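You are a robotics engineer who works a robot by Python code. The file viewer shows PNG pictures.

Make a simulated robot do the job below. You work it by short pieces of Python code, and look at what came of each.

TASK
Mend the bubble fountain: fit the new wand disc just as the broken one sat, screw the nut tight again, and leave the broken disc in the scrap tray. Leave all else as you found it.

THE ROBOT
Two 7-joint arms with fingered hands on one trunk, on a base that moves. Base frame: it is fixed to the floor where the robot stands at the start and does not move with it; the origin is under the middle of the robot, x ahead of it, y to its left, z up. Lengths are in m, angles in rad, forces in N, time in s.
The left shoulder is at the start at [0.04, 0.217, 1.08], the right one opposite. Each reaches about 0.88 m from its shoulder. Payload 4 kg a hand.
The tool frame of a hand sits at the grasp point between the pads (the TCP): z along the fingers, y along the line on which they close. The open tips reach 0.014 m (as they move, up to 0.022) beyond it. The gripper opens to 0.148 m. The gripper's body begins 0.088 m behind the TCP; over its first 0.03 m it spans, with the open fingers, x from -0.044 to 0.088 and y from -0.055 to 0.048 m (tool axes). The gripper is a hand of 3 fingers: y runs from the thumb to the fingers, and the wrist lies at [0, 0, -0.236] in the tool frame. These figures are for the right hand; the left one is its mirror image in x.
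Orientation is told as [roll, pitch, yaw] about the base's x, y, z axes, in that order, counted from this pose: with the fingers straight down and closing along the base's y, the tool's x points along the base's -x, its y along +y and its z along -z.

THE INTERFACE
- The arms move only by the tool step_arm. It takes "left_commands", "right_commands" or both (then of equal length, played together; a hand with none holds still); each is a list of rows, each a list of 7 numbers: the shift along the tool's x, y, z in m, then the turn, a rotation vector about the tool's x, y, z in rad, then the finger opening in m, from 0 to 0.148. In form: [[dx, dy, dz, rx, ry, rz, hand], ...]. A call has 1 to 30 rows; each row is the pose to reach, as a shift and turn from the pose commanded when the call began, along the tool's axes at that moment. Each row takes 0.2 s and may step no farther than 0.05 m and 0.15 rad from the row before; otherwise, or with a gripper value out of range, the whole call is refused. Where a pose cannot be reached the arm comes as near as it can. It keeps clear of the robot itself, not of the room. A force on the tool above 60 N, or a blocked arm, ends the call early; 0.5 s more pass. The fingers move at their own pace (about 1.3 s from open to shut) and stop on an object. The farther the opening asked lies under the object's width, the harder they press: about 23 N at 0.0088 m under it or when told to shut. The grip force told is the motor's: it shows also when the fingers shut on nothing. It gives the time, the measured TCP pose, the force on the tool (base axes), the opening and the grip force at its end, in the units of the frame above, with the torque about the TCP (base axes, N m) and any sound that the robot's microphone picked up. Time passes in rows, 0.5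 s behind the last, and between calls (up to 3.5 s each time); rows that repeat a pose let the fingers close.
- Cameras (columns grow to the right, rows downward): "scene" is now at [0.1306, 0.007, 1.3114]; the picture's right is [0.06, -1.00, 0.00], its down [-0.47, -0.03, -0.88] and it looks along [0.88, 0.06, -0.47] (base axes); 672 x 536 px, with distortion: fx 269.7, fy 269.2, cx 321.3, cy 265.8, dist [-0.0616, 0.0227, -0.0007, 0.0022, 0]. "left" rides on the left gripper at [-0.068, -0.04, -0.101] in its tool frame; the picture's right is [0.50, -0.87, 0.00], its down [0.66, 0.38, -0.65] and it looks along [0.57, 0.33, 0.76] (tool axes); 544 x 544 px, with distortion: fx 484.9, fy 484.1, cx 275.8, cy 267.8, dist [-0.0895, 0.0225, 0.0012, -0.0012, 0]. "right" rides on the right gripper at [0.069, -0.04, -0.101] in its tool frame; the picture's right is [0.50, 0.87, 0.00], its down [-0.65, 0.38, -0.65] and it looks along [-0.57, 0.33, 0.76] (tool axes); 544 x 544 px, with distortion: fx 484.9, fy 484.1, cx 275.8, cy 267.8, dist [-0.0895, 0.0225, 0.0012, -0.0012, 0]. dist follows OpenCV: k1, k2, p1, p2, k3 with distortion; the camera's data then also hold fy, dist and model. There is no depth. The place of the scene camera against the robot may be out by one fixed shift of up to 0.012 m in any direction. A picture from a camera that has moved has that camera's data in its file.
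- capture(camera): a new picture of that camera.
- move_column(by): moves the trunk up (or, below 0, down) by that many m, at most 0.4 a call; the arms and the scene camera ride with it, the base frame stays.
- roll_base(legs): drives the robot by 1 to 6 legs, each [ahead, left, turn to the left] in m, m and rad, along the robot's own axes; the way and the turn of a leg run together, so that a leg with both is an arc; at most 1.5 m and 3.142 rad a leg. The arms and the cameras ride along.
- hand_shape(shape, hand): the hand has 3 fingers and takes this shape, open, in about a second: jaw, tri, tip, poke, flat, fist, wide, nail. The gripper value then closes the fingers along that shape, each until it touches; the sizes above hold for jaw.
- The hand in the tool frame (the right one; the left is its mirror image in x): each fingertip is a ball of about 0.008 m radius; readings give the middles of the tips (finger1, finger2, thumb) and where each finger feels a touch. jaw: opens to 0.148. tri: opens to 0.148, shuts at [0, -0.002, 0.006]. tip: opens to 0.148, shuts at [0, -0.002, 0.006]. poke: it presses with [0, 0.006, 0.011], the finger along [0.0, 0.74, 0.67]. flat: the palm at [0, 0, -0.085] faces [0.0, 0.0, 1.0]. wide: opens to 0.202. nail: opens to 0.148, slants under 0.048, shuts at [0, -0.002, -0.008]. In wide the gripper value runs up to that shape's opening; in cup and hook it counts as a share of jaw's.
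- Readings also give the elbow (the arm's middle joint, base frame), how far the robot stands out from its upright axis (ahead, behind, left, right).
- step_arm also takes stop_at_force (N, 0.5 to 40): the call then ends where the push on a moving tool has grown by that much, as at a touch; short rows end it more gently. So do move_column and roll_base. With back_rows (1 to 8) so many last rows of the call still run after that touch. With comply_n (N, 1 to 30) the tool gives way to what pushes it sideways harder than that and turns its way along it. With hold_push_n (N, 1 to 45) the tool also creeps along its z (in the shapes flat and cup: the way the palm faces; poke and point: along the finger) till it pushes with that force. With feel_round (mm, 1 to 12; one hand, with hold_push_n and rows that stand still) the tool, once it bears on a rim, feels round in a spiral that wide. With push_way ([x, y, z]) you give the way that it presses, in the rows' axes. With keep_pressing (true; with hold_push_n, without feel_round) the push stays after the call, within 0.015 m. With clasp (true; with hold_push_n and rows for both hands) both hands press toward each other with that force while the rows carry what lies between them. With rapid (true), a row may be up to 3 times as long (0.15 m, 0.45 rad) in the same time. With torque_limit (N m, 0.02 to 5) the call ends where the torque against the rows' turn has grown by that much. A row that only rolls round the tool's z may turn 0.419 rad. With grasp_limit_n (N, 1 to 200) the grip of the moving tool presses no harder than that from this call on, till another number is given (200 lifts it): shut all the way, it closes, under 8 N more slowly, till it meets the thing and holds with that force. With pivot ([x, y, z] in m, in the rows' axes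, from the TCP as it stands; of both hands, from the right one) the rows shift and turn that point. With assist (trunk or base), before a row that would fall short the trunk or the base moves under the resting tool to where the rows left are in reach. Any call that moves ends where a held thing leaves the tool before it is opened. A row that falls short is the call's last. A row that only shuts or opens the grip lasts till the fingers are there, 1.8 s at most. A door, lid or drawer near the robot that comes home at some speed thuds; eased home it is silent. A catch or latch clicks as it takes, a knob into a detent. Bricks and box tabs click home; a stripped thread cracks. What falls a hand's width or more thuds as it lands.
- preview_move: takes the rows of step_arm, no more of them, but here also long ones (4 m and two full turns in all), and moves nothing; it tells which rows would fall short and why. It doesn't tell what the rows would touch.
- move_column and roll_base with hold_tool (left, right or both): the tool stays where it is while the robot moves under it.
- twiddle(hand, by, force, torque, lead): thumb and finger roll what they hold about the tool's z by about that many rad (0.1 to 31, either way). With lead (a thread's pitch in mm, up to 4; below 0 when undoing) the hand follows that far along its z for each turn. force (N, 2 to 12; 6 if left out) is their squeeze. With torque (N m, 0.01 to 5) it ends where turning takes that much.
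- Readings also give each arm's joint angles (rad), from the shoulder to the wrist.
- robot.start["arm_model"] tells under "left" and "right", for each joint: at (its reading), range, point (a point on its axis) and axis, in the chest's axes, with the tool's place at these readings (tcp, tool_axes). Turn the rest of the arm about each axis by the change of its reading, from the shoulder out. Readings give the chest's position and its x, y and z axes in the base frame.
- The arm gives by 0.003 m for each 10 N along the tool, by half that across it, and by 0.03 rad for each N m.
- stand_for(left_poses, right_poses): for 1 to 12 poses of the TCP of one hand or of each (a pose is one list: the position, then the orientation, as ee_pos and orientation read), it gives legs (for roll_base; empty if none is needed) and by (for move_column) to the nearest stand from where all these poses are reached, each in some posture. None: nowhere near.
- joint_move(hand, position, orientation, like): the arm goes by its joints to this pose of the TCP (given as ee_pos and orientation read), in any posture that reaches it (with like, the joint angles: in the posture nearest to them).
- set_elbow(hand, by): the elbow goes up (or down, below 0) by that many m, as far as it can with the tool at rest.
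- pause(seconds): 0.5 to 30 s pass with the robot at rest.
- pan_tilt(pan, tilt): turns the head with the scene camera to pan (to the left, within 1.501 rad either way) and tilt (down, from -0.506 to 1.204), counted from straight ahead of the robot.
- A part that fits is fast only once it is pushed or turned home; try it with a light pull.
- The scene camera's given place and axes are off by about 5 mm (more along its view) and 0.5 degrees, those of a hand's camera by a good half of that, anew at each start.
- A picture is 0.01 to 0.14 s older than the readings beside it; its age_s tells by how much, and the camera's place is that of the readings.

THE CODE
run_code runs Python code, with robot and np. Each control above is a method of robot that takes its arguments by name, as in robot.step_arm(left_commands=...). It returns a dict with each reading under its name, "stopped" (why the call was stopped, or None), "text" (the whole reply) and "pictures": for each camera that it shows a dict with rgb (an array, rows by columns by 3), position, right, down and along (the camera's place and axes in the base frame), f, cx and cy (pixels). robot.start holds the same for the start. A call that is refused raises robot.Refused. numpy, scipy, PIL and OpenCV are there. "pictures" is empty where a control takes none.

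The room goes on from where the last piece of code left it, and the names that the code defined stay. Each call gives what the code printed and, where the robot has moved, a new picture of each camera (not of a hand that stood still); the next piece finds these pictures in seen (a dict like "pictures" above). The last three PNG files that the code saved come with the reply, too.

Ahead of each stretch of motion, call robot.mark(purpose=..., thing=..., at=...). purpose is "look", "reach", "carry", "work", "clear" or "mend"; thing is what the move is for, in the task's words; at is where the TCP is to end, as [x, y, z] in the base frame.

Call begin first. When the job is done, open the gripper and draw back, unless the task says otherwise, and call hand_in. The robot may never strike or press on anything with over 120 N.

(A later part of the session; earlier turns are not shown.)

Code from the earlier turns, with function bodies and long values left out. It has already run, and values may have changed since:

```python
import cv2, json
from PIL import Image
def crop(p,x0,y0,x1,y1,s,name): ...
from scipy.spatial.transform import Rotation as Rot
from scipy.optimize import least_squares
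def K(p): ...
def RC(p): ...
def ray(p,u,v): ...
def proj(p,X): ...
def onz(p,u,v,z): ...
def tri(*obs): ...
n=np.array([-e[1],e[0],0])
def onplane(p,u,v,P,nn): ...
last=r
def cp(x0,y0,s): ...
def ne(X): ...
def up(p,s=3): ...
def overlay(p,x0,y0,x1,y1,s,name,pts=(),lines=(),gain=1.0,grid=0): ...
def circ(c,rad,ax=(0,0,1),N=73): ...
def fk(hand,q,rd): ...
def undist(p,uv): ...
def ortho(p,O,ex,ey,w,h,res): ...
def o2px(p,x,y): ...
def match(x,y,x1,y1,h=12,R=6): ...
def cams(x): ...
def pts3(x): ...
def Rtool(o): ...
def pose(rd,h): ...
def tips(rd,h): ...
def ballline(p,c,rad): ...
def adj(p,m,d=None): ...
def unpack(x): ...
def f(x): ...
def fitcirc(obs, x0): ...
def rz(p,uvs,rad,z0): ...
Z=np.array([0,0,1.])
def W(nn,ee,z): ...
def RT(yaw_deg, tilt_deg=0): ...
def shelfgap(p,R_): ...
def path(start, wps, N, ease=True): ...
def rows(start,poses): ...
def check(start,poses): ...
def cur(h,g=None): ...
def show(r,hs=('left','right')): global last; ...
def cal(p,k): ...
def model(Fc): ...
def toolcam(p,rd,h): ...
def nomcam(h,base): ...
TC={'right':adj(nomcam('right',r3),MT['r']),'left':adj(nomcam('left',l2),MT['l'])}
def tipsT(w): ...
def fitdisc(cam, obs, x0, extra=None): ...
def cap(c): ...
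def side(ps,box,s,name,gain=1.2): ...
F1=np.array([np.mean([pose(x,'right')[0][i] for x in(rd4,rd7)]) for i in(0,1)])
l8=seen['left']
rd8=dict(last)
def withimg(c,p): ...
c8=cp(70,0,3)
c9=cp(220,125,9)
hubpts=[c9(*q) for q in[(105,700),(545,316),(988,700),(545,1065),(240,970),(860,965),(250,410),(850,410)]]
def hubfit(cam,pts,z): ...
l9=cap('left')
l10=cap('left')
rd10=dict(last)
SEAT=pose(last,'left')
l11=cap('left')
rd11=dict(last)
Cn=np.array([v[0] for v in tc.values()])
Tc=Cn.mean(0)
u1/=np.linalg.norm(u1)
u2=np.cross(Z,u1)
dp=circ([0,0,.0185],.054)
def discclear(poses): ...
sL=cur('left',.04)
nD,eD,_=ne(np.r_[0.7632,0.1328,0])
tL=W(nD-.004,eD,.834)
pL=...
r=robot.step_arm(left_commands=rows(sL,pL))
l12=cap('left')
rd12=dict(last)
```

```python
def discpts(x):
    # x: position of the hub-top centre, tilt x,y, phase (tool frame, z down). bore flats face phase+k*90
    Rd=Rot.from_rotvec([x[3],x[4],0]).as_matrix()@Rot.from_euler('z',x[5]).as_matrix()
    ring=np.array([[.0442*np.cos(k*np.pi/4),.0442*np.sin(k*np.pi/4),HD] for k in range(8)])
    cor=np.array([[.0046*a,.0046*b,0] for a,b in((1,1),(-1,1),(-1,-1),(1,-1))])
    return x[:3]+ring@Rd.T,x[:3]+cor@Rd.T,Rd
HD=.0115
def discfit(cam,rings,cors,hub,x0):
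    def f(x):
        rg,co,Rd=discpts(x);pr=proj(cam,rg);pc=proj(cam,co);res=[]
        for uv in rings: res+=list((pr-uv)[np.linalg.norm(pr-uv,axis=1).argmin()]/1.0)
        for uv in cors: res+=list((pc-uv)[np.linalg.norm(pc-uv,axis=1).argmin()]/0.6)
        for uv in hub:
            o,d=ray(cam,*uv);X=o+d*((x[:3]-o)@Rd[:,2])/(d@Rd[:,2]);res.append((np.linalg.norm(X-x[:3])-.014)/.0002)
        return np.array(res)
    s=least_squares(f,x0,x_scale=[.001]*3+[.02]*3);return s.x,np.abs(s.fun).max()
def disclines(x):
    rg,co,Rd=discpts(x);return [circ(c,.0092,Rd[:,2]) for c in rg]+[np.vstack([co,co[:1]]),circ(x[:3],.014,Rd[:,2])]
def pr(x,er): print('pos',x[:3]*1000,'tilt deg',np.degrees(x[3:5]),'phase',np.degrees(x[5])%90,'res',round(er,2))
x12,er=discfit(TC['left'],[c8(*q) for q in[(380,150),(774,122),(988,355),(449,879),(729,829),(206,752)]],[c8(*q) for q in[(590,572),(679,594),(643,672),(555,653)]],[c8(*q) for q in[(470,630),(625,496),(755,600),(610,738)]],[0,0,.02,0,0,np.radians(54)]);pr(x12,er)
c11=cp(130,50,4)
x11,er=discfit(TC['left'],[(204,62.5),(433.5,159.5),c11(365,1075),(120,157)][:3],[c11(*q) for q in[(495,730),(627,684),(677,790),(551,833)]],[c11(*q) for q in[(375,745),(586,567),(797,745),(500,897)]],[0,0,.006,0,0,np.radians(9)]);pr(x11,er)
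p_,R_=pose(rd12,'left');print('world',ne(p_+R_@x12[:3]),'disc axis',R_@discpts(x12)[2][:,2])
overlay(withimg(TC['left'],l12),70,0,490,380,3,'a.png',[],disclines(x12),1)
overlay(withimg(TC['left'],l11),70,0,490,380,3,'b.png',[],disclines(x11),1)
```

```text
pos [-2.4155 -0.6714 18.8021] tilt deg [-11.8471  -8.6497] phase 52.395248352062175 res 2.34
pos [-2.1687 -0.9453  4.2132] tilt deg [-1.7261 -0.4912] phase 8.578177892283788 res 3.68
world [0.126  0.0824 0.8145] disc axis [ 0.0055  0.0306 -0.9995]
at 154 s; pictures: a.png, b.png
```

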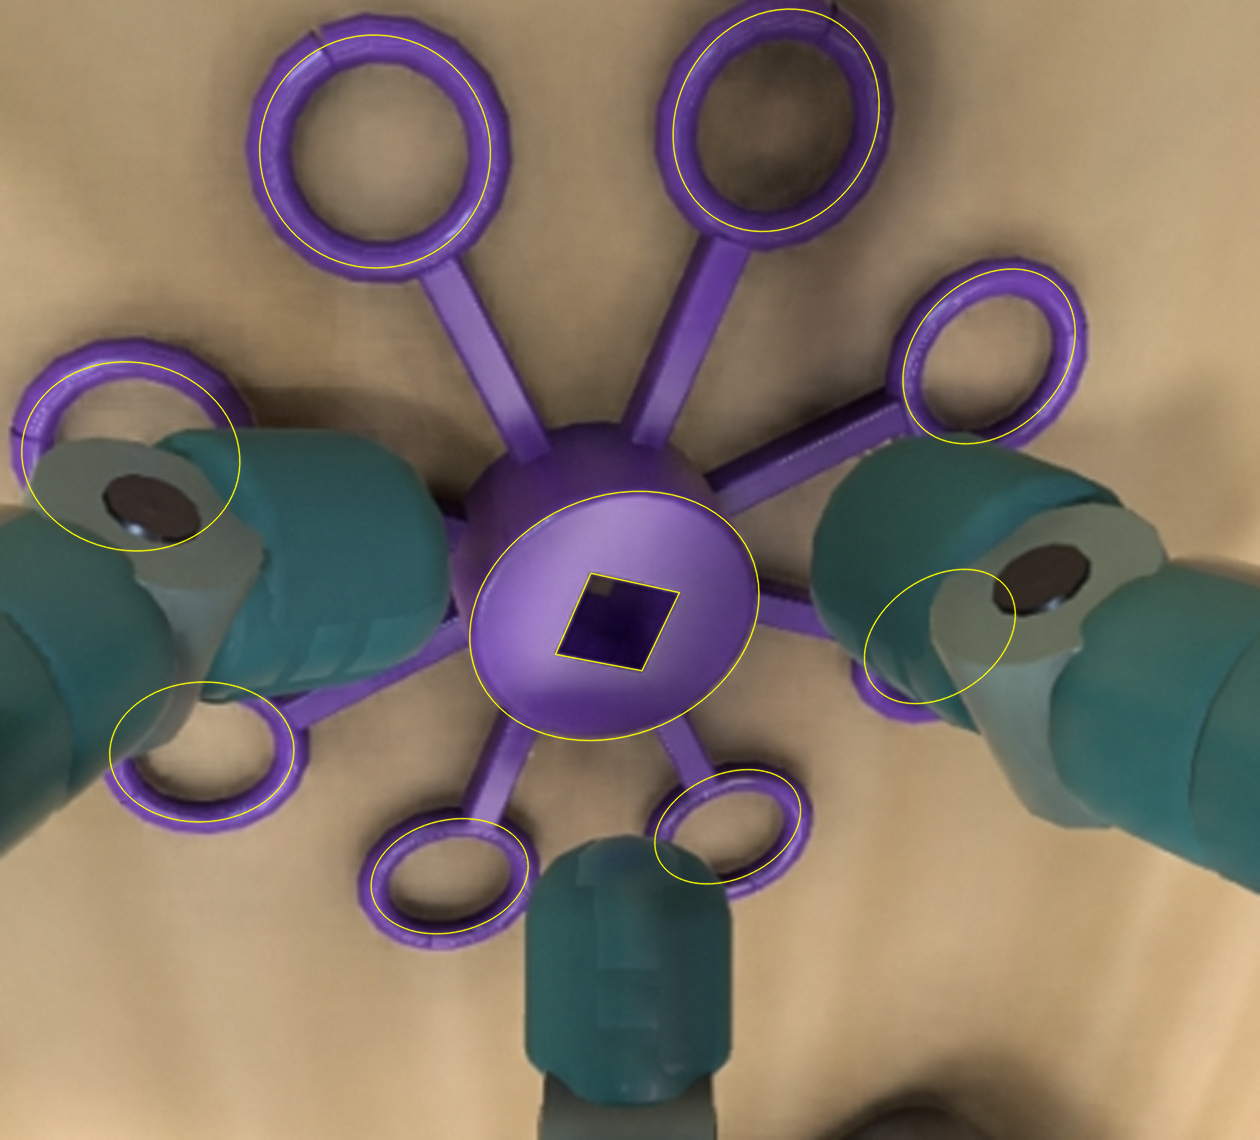

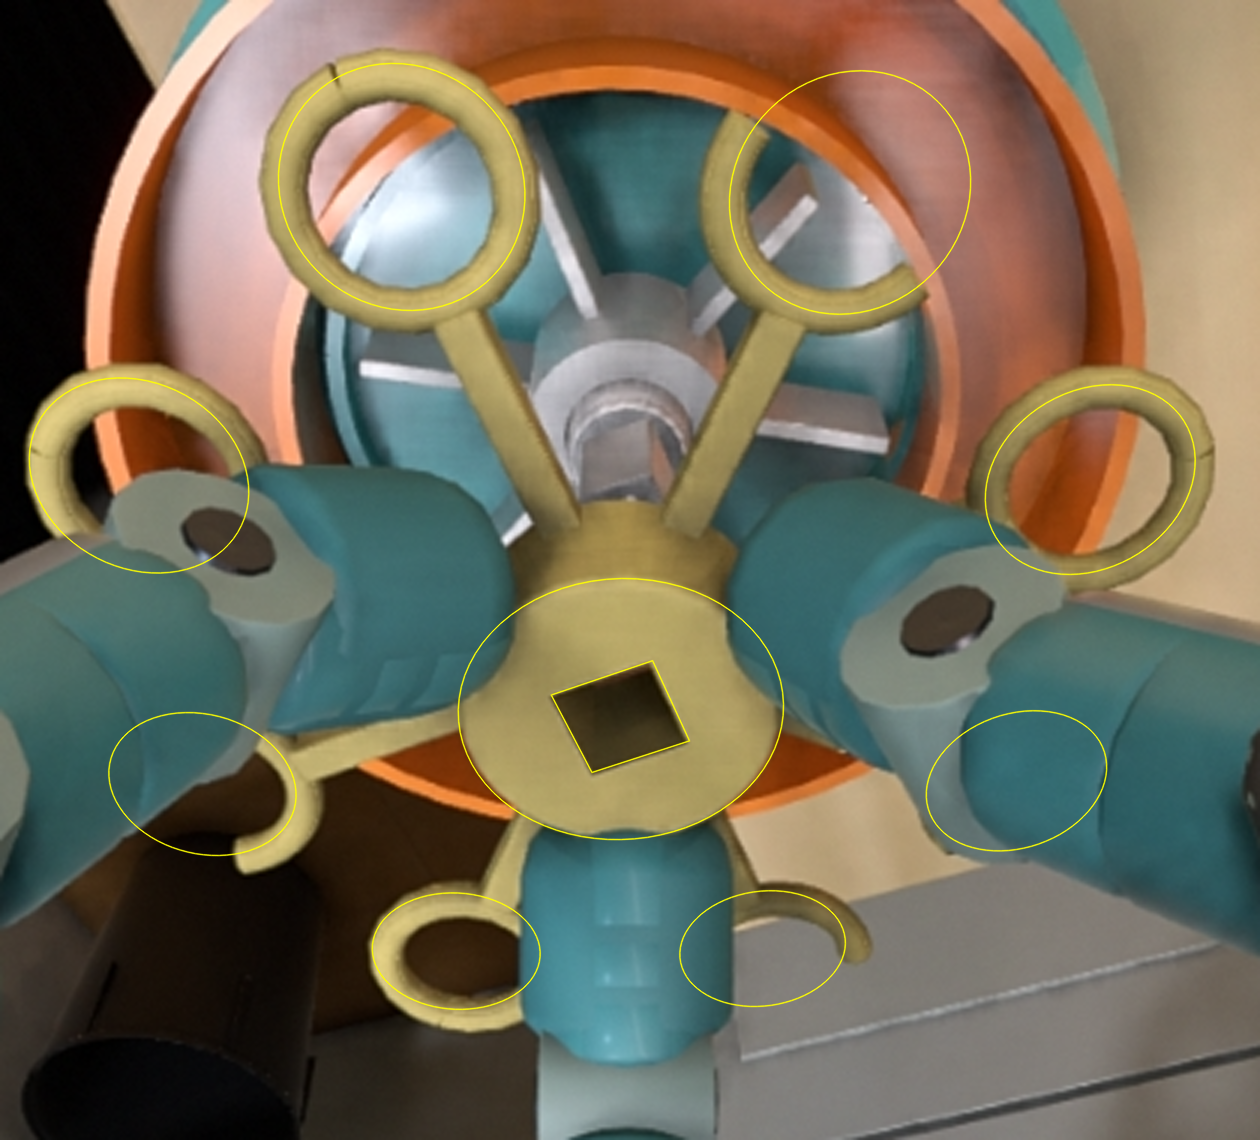

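```python
def purple(p):
    im=cv2.GaussianBlur(p['rgb'].astype(np.float32),(0,0),0.6)
    return (im[...,2]-im[...,1])/(im.sum(2)+20)-np.maximum(0,im[...,1]-im[...,0])/(im.sum(2)+20)
def edgepts(p,thr=0.07,s=3):
    m=(cv2.resize(purple(p),None,fx=s,fy=s,interpolation=cv2.INTER_CUBIC)>thr).astype(np.uint8)
    cs_,_=cv2.findContours(m,cv2.RETR_LIST,cv2.CHAIN_APPROX_NONE)
    P=np.vstack([c[::4,0] for c in cs_ if len(c)>60]).astype(float);P=(P+.5)/s-.5
    im=p['rgb'].astype(float);teal=((im[...,1]-im[...,0])>4).astype(np.uint8)
    return P[(P.min(1)>2)&(P.max(1)<541)]
GEO=dict(R=.0442,HD=.0115,rr=.0092,rt=.0016,b=.0046,h=.014)
def discpts(x,G=None):
    G=G or GEO
    Rd=Rot.from_rotvec([x[3],x[4],0]).as_matrix()@Rot.from_euler('z',x[5]).as_matrix()
    ring=np.array([[G['R']*np.cos(k*np.pi/4),G['R']*np.sin(k*np.pi/4),G['HD']] for k in range(8)])
    cor=np.array([[G['b']*a,G['b']*b,0] for a,b in((1,1),(-1,1),(-1,-1),(1,-1))])
    return x[:3]+ring@Rd.T,x[:3]+cor@Rd.T,Rd
def rays(cam,P):
    d=np.c_[undist(cam,P),np.ones(len(P))]@RC(cam).T;return np.array(cam['position']),d/np.linalg.norm(d,axis=1)[:,None]
def ringres(o,D,x,G):
    rg,co,Rd=discpts(x,G);ax=Rd[:,2]
    X=o+D*(((rg[0]-o)@ax)/(D@ax))[:,None]
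    k=np.linalg.norm(X[:,None]-rg[None],axis=2).argmin(1);c=rg[k];Y=X
    for i in range(4):
        v=Y-c;v-=np.outer(v@ax,ax);q=c+G['rr']*v/np.linalg.norm(v,axis=1)[:,None];Y=o+D*((q-o)*D).sum(1)[:,None]
    return np.linalg.norm(Y-q,axis=1)-G['rt']
def discfit2(cam,p,cors,hub,x0,free=(),axis=None):
    P=edgepts(p);o,D=rays(cam,P);x=np.r_[x0,[GEO[k] for k in free]]
    for thr in(.002,.001,.0006):
        G={**GEO,**dict(zip(free,x[6:]))};sel=abs(ringres(o,D,x[:6],G))<thr
        def f(x):
            G={**GEO,**dict(zip(free,x[6:]))};rg,co,Rd=discpts(x[:6],G);pc=proj(cam,co);res=list(ringres(o,D[sel],x[:6],G)/.0004)
            for uv in cors: res+=list((pc-uv)[np.linalg.norm(pc-uv,axis=1).argmin()]/0.4)
            for uv in hub:
                o2,d=ray(cam,*uv);X=o2+d*((x[:3]-o2)@Rd[:,2])/(d@Rd[:,2]);res.append((np.linalg.norm(X-x[:3])-G['h'])/.0001)
            if axis is not None: res+=list((Rd[:,2]-axis)[:2]/.004)
            return np.array(res)
        s=least_squares(f,x,x_scale=[.001]*3+[.02]*3+[.001]*len(free),loss='soft_l1');x=s.x
    return x,float(np.sqrt(np.mean(s.fun**2))),int(sel.sum())
def disclines(x):
    rg,co,Rd=discpts(x);return [circ(c,GEO['rr'],Rd[:,2]) for c in rg]+[np.vstack([co,co[:1]]),circ(x[:3],GEO['h'],Rd[:,2])]
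cor12=[c8(*q) for q in[(590,572),(679,594),(643,672),(555,653)]];hub12=[c8(*q) for q in[(470,630),(625,494),(756,600),(610,738)]]
fr=('HD','rr','rt','b','h')
x,er,N=discfit2(TC['left'],l12,cor12,hub12,x12,fr);pr(x,er);print(N,x[6:]*1000,'axis',R_@discpts(x[:6])[2][:,2])
GEO.update(dict(zip(fr,x[6:])));x12=x[:6]
overlay(withimg(TC['left'],l12),70,0,490,380,3,'a.png',[],disclines(x12),1)
```

```text
pos [-2.0579 -0.4435 19.362 ] tilt deg [-12.0191  -7.1188] phase 52.630961017564424 res 0.27
1382 [11.9542  8.9085  1.7194  4.6085 13.7519] axis [ 0.0057  0.0039 -1.    ]
at 154 s; pictures: a.png
```

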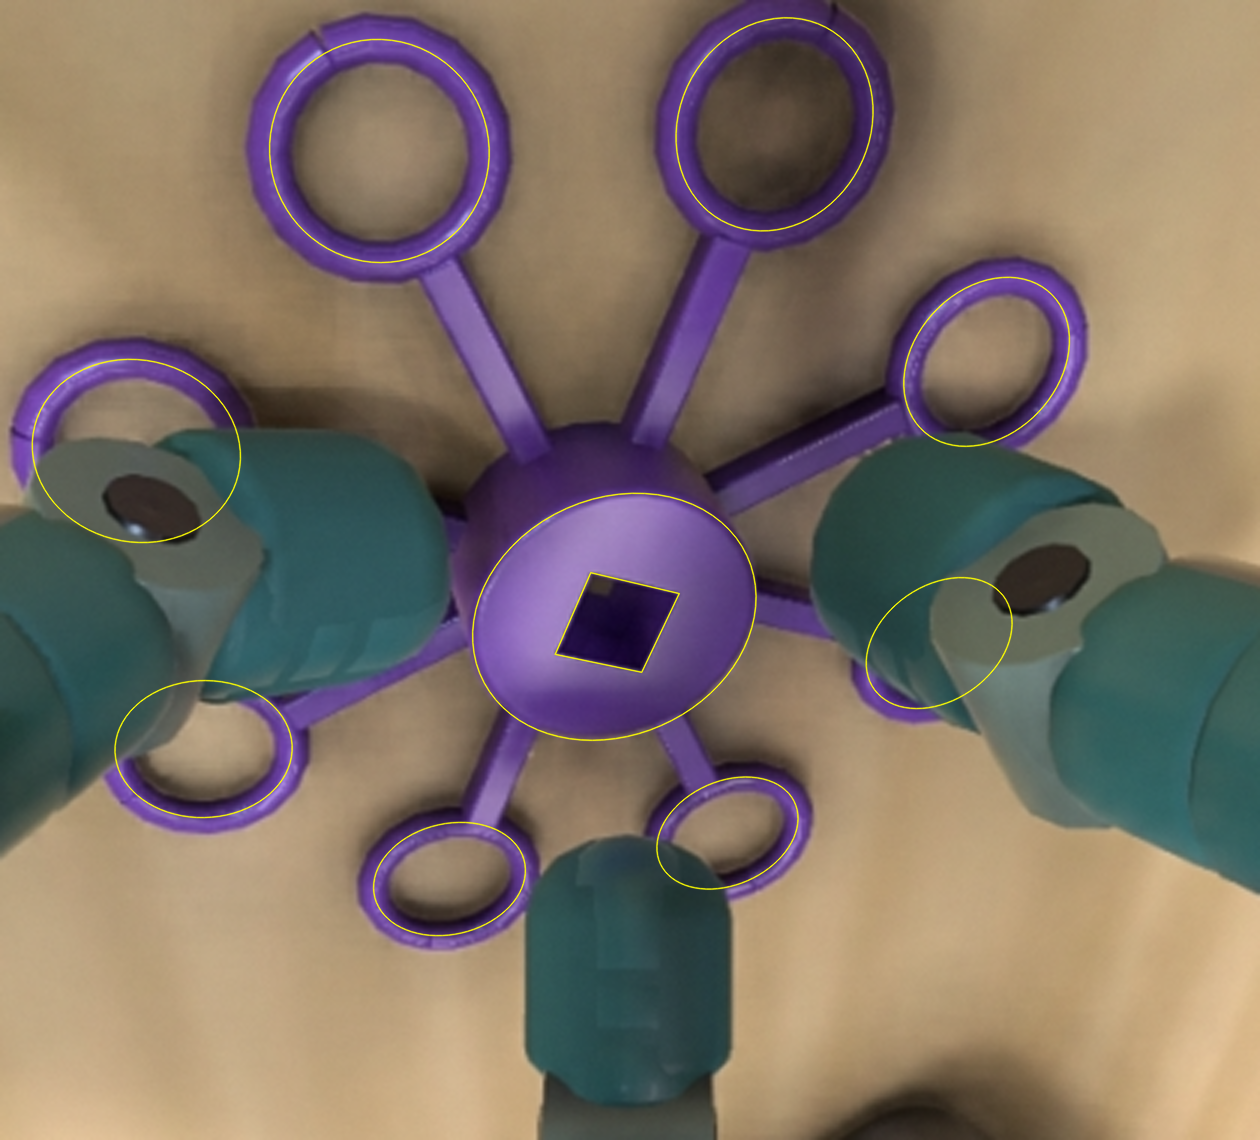

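```python
_purple=purple
def yellow(p):
    im=cv2.GaussianBlur(p['rgb'].astype(np.float32),(0,0),0.6);s=im.sum(2)+20
    return np.minimum((im[...,1]-im[...,2])/s-0.0,0.07+(im[...,1]/(im[...,0]+1)-0.78))*1.0*(im[...,0]>im[...,1]*.95)
purple=yellow
c10=cp(130,90,4)
x9,er,N=discfit2(TC['left'],l9,[c10(*q) for q in[(495,566),(626,522),(675,633)]],[c10(*q) for q in[(373,585),(586,407),(798,585),(586,762)]],x11+[0,0,.001,0,0,0]);pr(x9,er);print(N)
x10,er,N=discfit2(TC['left'],l10,[c10(*q) for q in[(494,558),(623,517),(672,626)]],[c10(*q) for q in[(376,585),(586,400),(796,585),(586,752)]],x11+[0,0,.001,0,0,0]);pr(x10,er);print(N)
x11,er,N=discfit2(TC['left'],l11,[c11(*q) for q in[(495,730),(627,684),(677,790),(551,833)]],[c11(*q) for q in[(375,745),(586,567),(797,745),(500,897)]],x11+[0,0,.001,0,0,0]);pr(x11,er);print(N)
x8,er,N=discfit2(TC['left'],l8,[c9(*q) for q in[(355,652),(633,561),(733,795)]],hubpts,np.array([-.002,-.002,.02,0,0,np.radians(9)]));pr(x8,er);print(N)
purple=_purple
overlay(withimg(TC['left'],l11),70,0,490,380,3,'a.png',[],disclines(x11),1)
```

```text
pos [-2.0699 -0.6074  4.2598] tilt deg [-1.8895  2.5367] phase 8.764711788608224 res 0.62
1199
pos [-1.9093 -0.4153  5.3756] tilt deg [-0.0429  3.4373] phase 8.002409065494474 res 0.6
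1182
pos [-1.8623 -0.642   4.3311] tilt deg [-0.9087  1.9202] phase 7.445385847179046 res 0.66
1136
pos [-2.2594 -2.0904 19.1066] tilt deg [0.3931 0.0526] phase 8.789559654867922 res 0.65
1170
at 154 s; pictures: a.png
```

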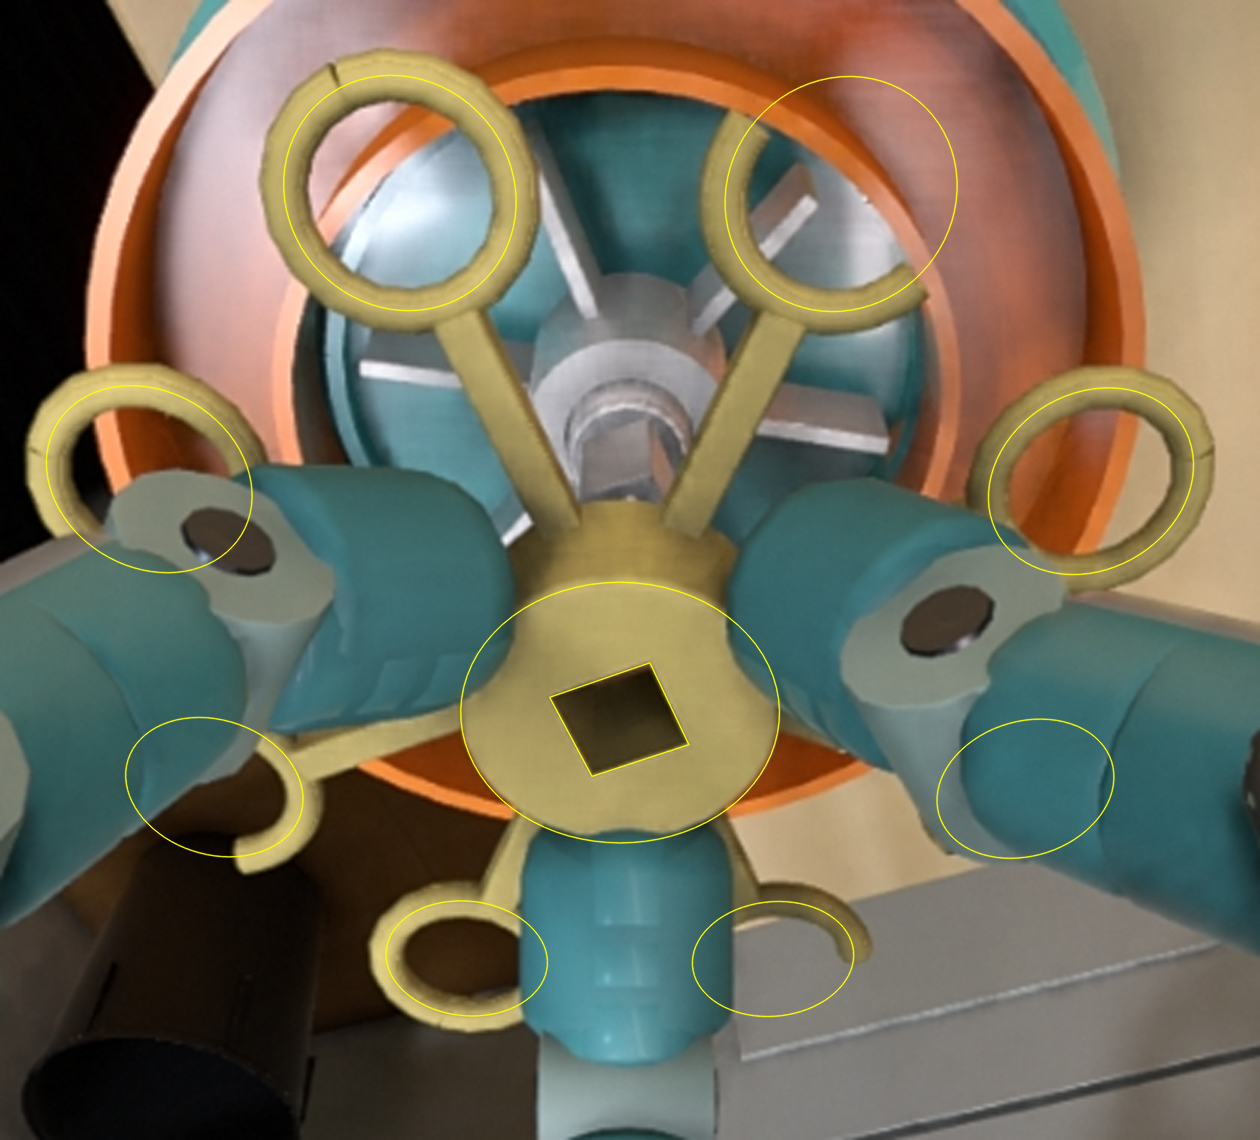

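```python
TC['left']=dict(TC['left']);TC['left']['position']=TC['left']['position']+np.array([.0018,.0007,0])
sh=np.array([.0018,.0007,0,0,0,0]);x8=x8+sh;x9=x9+sh;x10=x10+sh;x11=x11+sh;x12=x12+sh
sL=cur('left',.036);p0,Rl,_=sL
hub=p0+Rl@x12[:3];print(ne(hub))
def atHub(h,tilt,dz=0,yaw=119):
    R_=RT(yaw,tilt);c=h+Z*(-.0015+dz+.022*np.sin(np.radians(tilt)));return (c-.006*R_[:,2],R_,.036)
t1=atHub(hub,10.5,.001)
pL=path(sL,[t1],4);print(check(sL,pL))
robot.mark(purpose="reach",thing="new wand disc",at=list(map(float,t1[0])))
r=robot.step_arm(left_commands=rows(sL,pL),stop_at_force=3);show(r,('left',))
l13=cap('left');crop(l13,70,0,490,380,2,'a.png')
if r['stopped'] is None:
    pL=[t1]+path(t1,[(*atHub(hub-n*.022,7.5,.001),.35),(*atHub(hub-n*.05,1.5,.001),.8),(*atHub(hub-n*.06,0,.001),1)],11)
    print(check(t1,pL))
    robot.mark(purpose="work",thing="new wand disc",at=list(map(float,pL[-1][0])))
    r=robot.step_arm(left_commands=rows(t1,pL),hold_push_n=2.5);show(r,('left',));print(r['left_fingertips'])
    l14=cap('left');rd14=dict(last);crop(l14,70,0,490,380,3,'b.png')
```

```text
[0.1263 0.0848 0.814 ]
step 0.003 turn 0.019 shelf gap 0.011 (end 0.011)
t 155.1 stopped None
left ne [0.1267 0.0854 0.8238] ori [-0.162, 0.09, 1.681] F [0.3, -0.4, 0.2] T [0.02, -0.01, 0.0] w 0.0349 gf 0.1 gap 0.011 
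   q [1.344, 1.054, -1.293, 1.592, -2.334, 1.796, 0.461] elbow [-0.1799 -0.0238  1.041 ]
  > right_touch: [[0.0134, 0.0077, 0.0047], [-0.0139, 0.0078, 0.0062], [0.0001, -0.014, 0.0061]]
  > left joints allow a turn about the tool's z of: [3.665, -2.793]
step 0.007 turn 0.029 shelf gap 0.011 (end 0.021)
t 158.0 stopped None
left ne [0.067  0.0852 0.819 ] ori [-0.002, 0.003, 1.697] F [0.0, -1.3, 2.3] T [0.07, 0.05, 0.0] w 0.0353 gf 0.1 gap 0.021 
   q [1.381, 1.098, -1.361, 1.658, -2.299, 1.969, 0.414] elbow [-0.193  -0.0318  1.0486]
  > left_touch: [[-0.0207, 0.0154, 0.0161], -, -]
  > right_touch: [[0.0129, 0.0082, 0.0066], [-0.0146, 0.007, 0.0069], [0.0004, -0.0134, 0.0056]]
  > left joints allow a turn about the tool's z of: [3.491, -2.967]
[[-0.0227, 0.0127, 0.0068], [0.0218, 0.0132, 0.006], [0.0002, -0.0264, 0.006]]
at 158 s; pictures: scene, left, a.png, b.png
```

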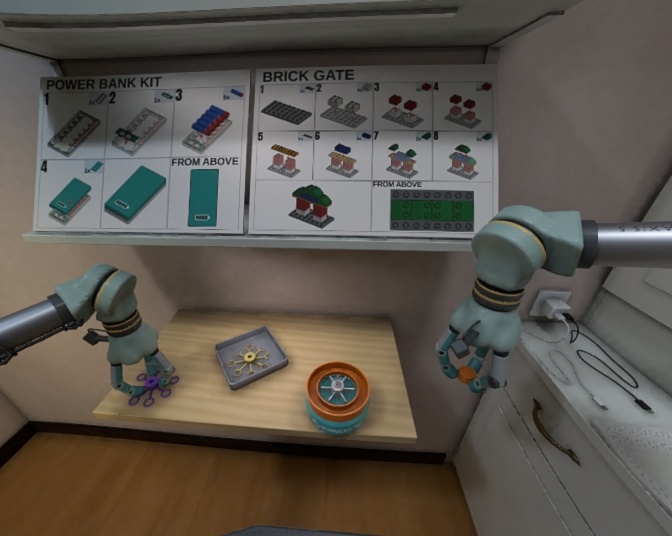

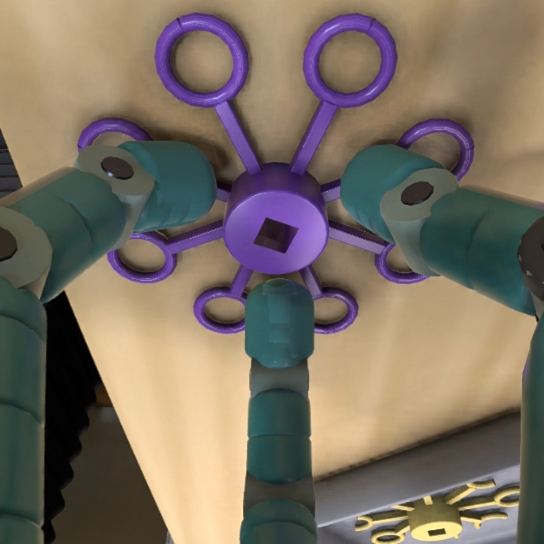

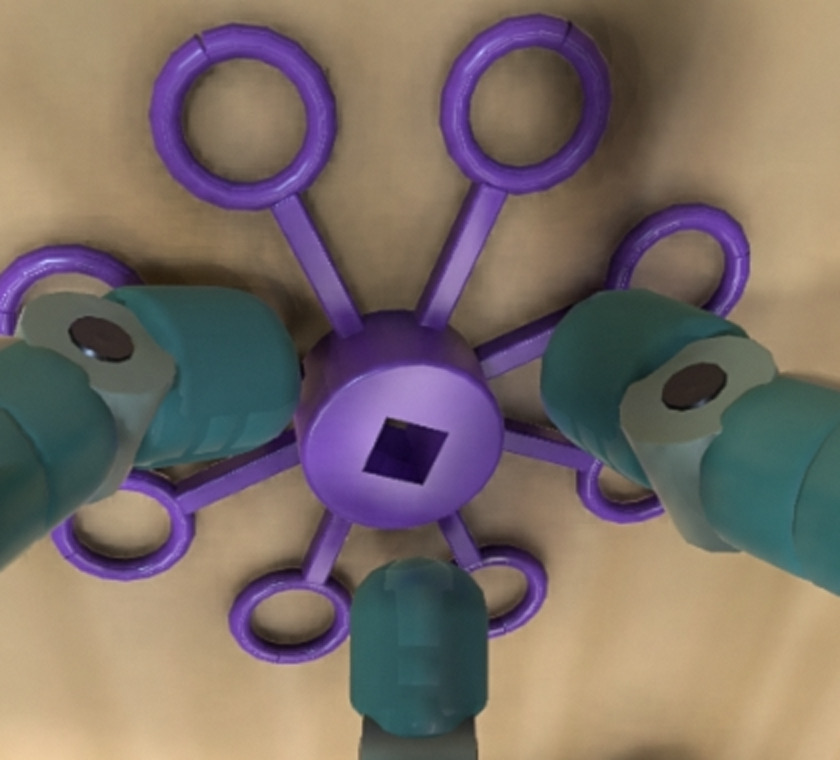

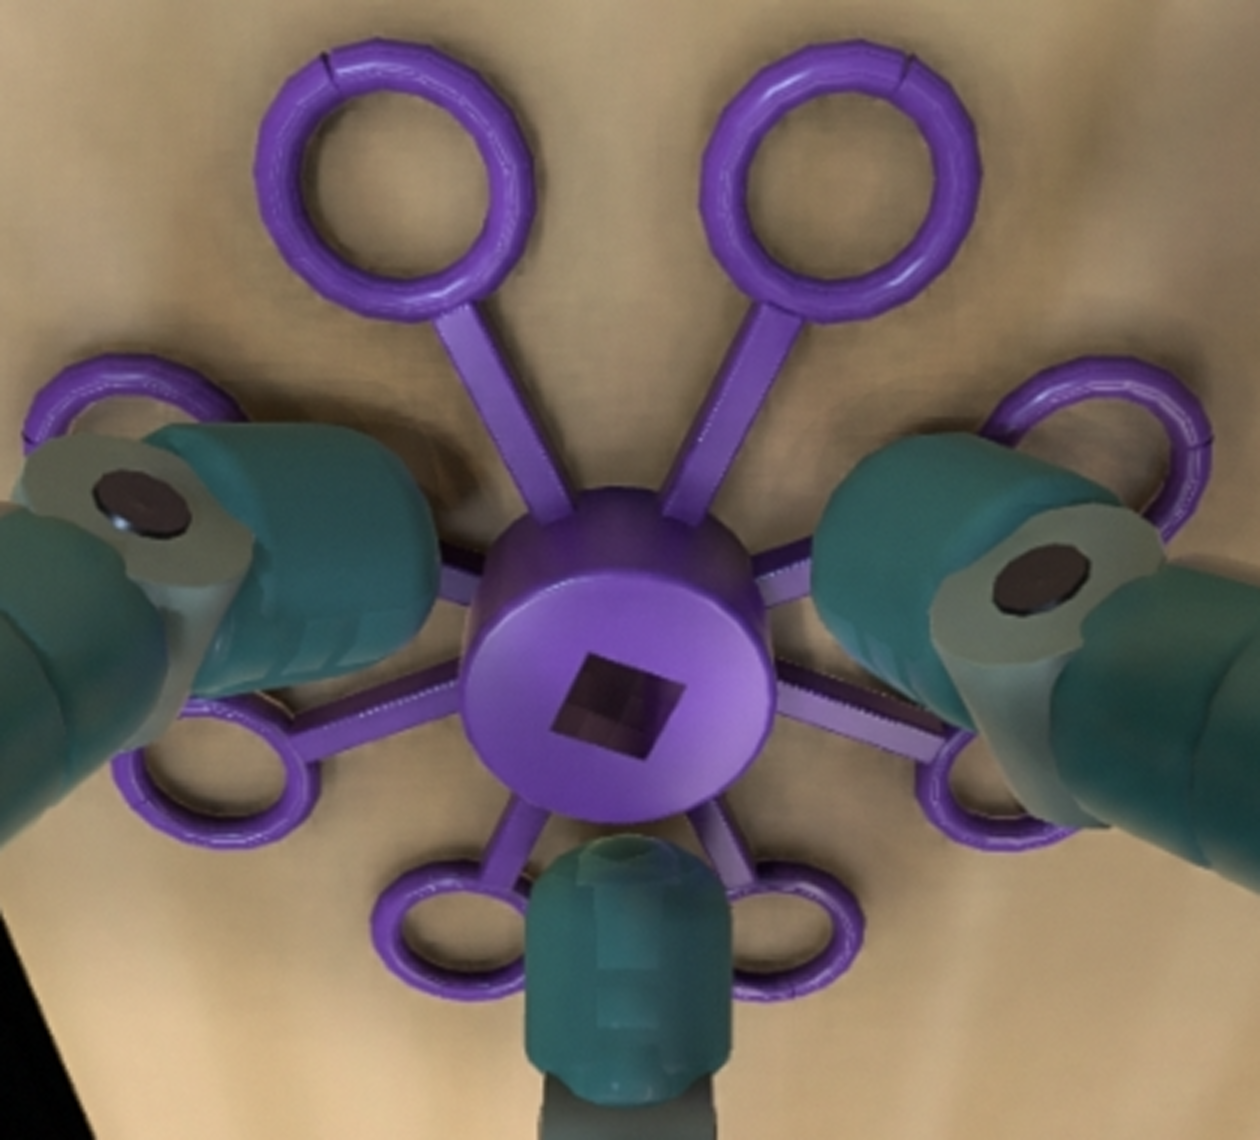

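```python
robot.mark(purpose="reach",thing="new wand disc",at=last['left_ee_pos'])
r=robot.step_arm(left_commands=[[0,0,0,0,0,0,0.0]],grasp_limit_n=8);show(r,('left',));print(r['left_fingertips'])
l15=cap('left');x15,er,N=discfit2(TC['left'],l15,[],[],np.array([0,0,.005,0,0,np.radians(53)]));pr(x15,er);print(N)
overlay(withimg(TC['left'],l15),70,0,490,380,3,'a.png',[],disclines(x15),1)
```

```text
t 159.4 stopped None
left ne [0.0666 0.0837 0.8186] ori [0.005, 0.005, 1.698] F [0.4, -0.7, 1.3] T [-0.05, -0.02, 0.01] w 0.0236 gf 7.4 gap 0.021 
   q [1.381, 1.098, -1.361, 1.655, -2.299, 1.969, 0.414] elbow [-0.1914 -0.0316  1.0478]
  > left_mean force: [-0.06, 0.33, 2.95]
  > left_touch: [[-0.0095, 0.0069, 0.0053], [0.0144, 0.008, 0.0062], [0.001, -0.0137, 0.0063]]
  > right_mean force: [-0.17, 0.1, -0.17]
  > right_touch: [[0.0134, 0.0081, 0.0068], [-0.0136, 0.008, 0.0066], [-0.0004, -0.0141, 0.006]]
  > left joints allow a turn about the tool's z of: [3.491, -2.967]
[[-0.0165, 0.0093, 0.0062], [0.0182, 0.0113, 0.0059], [-0.0002, -0.0186, 0.0055]]
pos [ 1.6786 -0.4195  4.8917] tilt deg [ 0.5098 -0.4109] phase 52.46128620044418 res 0.3
1431
at 159 s; pictures: scene, left, a.png
```

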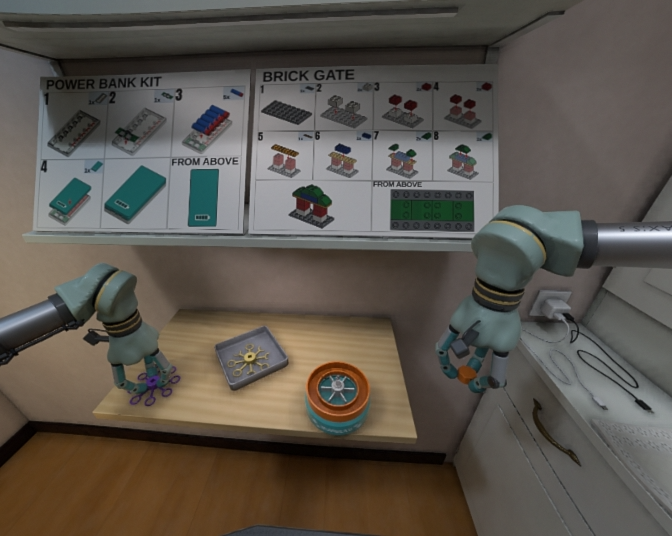

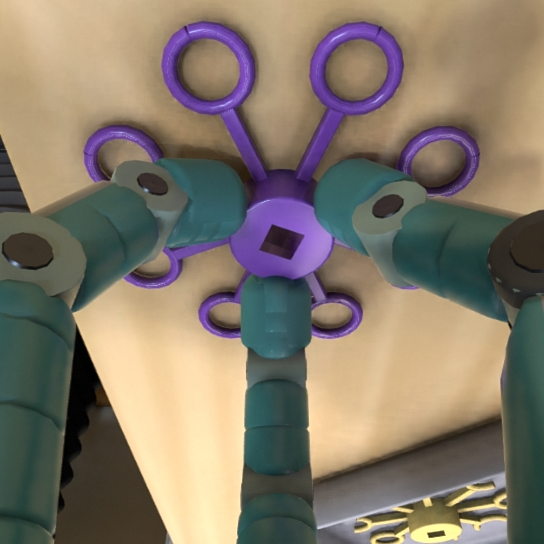

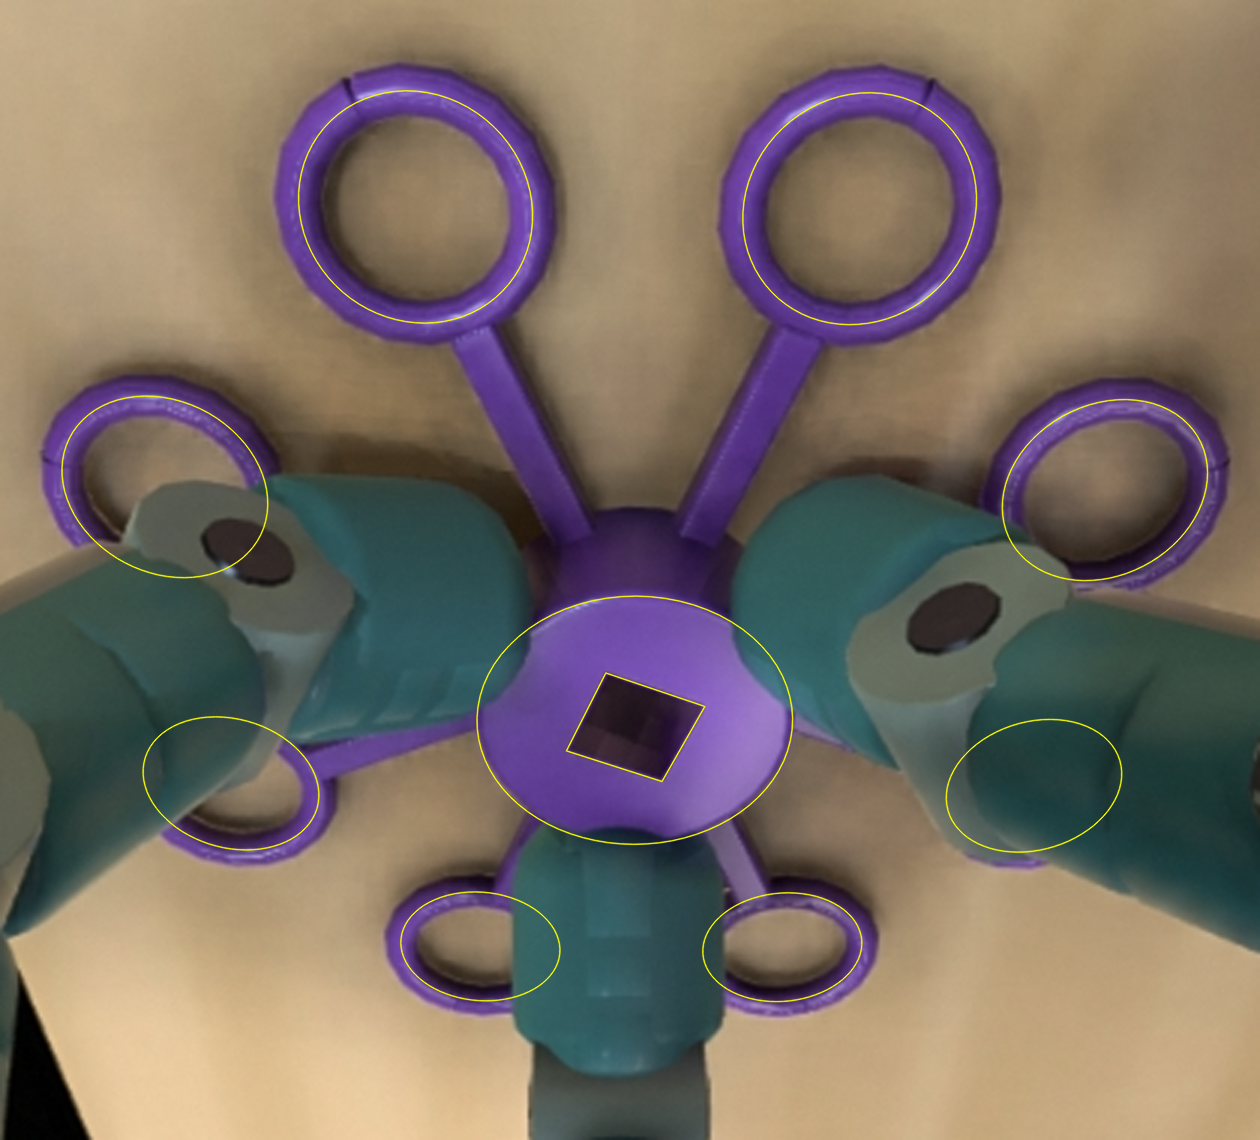

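```python
sL=cur('left',0.0);p0,Rl,_=sL;q0=ne(p0)
Rt=Rot.from_euler('z',np.radians(43.8)).as_matrix()@SEAT[1]
Fw=np.mean([pose(x,'left')[0]+pose(x,'left')[1]@v[:3] for x,v in((rd8,x8),(rd10,x10))],0);print(ne(Fw))
tL=np.r_[Fw[:2],0.921]-Rt@np.r_[x15[:2],0]
pL=[(p0+Z*.004,Rl,0),(p0+Z*.011-n*.004,Rl,0)]
pL+=path(pL[-1],[(W(.048,.105,.855),RT(121),0,.14),(W(.043,.27,.912),RT(132),0,.5),(W(.046,.42,.924),RT(141),0,.78),(tL,Rt,0,1)],17)
print(check(sL,pL));dc=discclear(pL);print(dc.min(0))
print(robot.preview_move(left_commands=rows(sL,pL))['text'])
assert dc[:,[0,1,3]].min()>0.006
robot.mark(purpose="carry",thing="new wand disc",at=list(map(float,tL)))
r=robot.step_arm(left_commands=rows(sL,pL));show(r,('left',))
l16=cap('left');rd16=dict(last);x16,er,N=discfit2(TC['left'],l16,[],[],x15);pr(x16,er);print(N)
overlay(withimg(TC['left'],l16),70,0,490,380,3,'a.png',[],disclines(x16),1)
side([l11,l16],(215,75,345,205),5.5,'b.png',1)
```

```text
[0.0497 0.4921 0.8843]
step 0.042 turn 0.048 shelf gap 0.015 (end 0.020)
[0.0585 0.0146 0.8037 0.0152]
every row is in reach
left fingertips at the last pose, as now bent (base frame): [[0.521, -0.205, 0.912], [0.536, -0.235, 0.912], [0.553, -0.205, 0.912]]
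t 164.4 stopped None
left ne [0.0459 0.4937 0.9164] ori [-0.006, -0.004, 2.101] F [-1.2, -0.1, -0.6] T [-0.01, 0.02, 0.02] w 0.0236 gf 7.4 gap 0.021 
   q [1.545, 0.209, -1.302, 1.681, -2.435, 2.33, 1.522] elbow [-0.0148  0.2299  1.0852]
  > left_touch: [[-0.0097, 0.0061, 0.0049], [0.0144, 0.0073, 0.0055], [-0.0001, -0.0139, 0.0059]]
  > right_touch: [[0.0126, 0.0082, 0.007], [-0.013, 0.0079, 0.0059], [0.0003, -0.0132, 0.0057]]
  > left joints allow a turn about the tool's z of: [4.712, -1.745]
pos [ 2.0378 -1.0911  4.6742] tilt deg [ 0.0487 -1.81  ] phase 51.22922887855044 res 0.36
1450
at 164 s; pictures: scene, left, a.png, b.png
```

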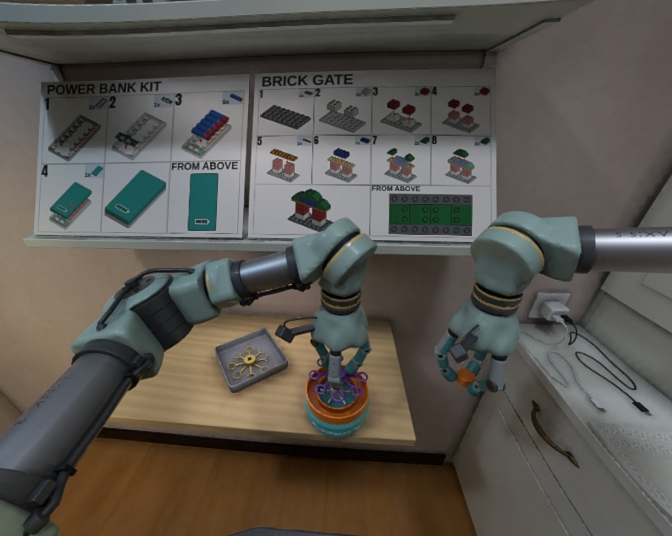

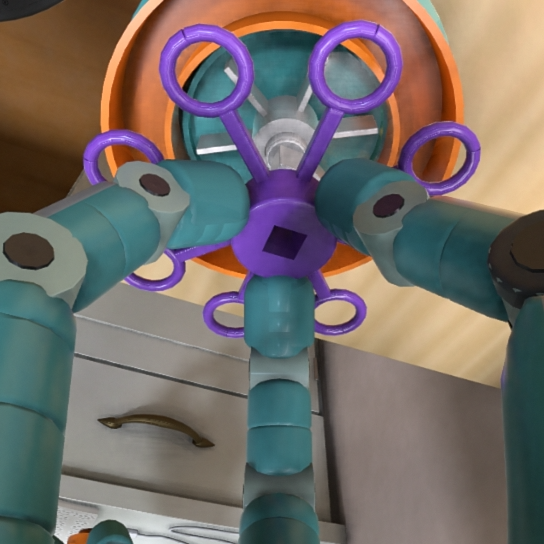

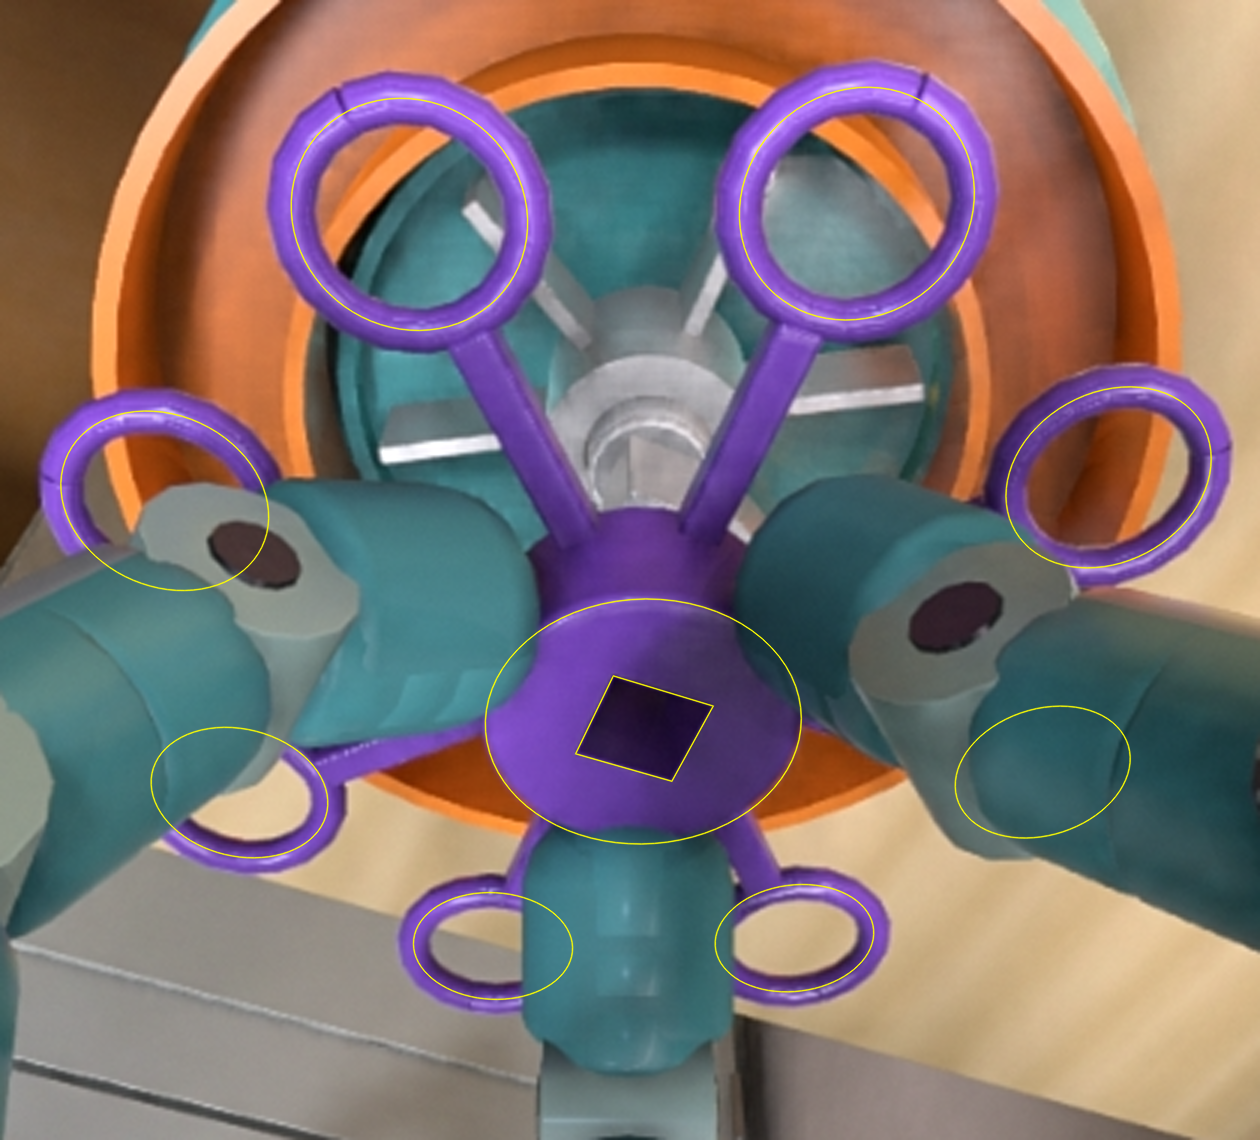

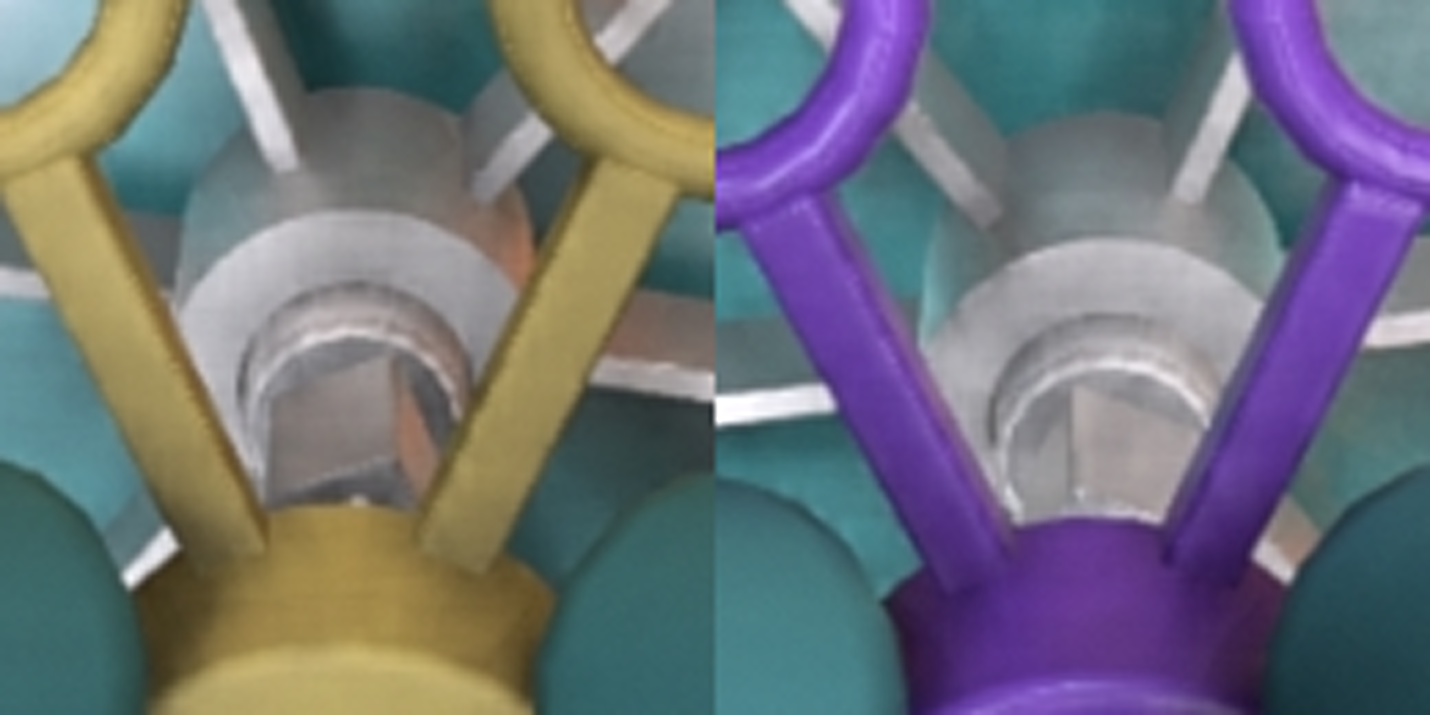

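```python
from scipy.ndimage import map_coordinates,gaussian_filter,gaussian_filter1d
def polar(cam,p,c,r0,r1,dr=.0001,Na=360):
    rs=np.arange(r0,r1,dr);an=np.arange(Na)*2*np.pi/Na
    X=np.stack([c[0]+rs[None]*np.cos(an)[:,None],c[1]+rs[None]*np.sin(an)[:,None],np.full((Na,len(rs)),c[2])],-1)
    uv=proj(cam,X.reshape(-1,3)).reshape(Na,len(rs),2).astype(np.float32)
    return cv2.remap(p['rgb'],uv[...,0],uv[...,1],cv2.INTER_CUBIC),rs,an,uv
ims=[]
for p,c in((l8,x8[:3]+[0,0,.0205]),(l11,[0,0,.058]),(l16,[.002,-.001,.054])):
    im,rs,an,uv=polar(TC['left'],p,c,.028,.068);ims.append(cv2.resize(im,None,fx=1,fy=3))
Image.fromarray(np.hstack(ims)).save('a.png')
print(last['chest position'],rd11['chest position'],last['head pan, tilt'],last['right_ee_pos'],rd11['right_ee_pos'])
```

```text
[0.1089, -0.0431, 1.0855] [0.1083, -0.0439, 1.0774] [0.065, 0.487] [0.4405, -0.4099, 0.9341] [0.4401, -0.4083, 0.9344]
at 164 s; pictures: a.png
```

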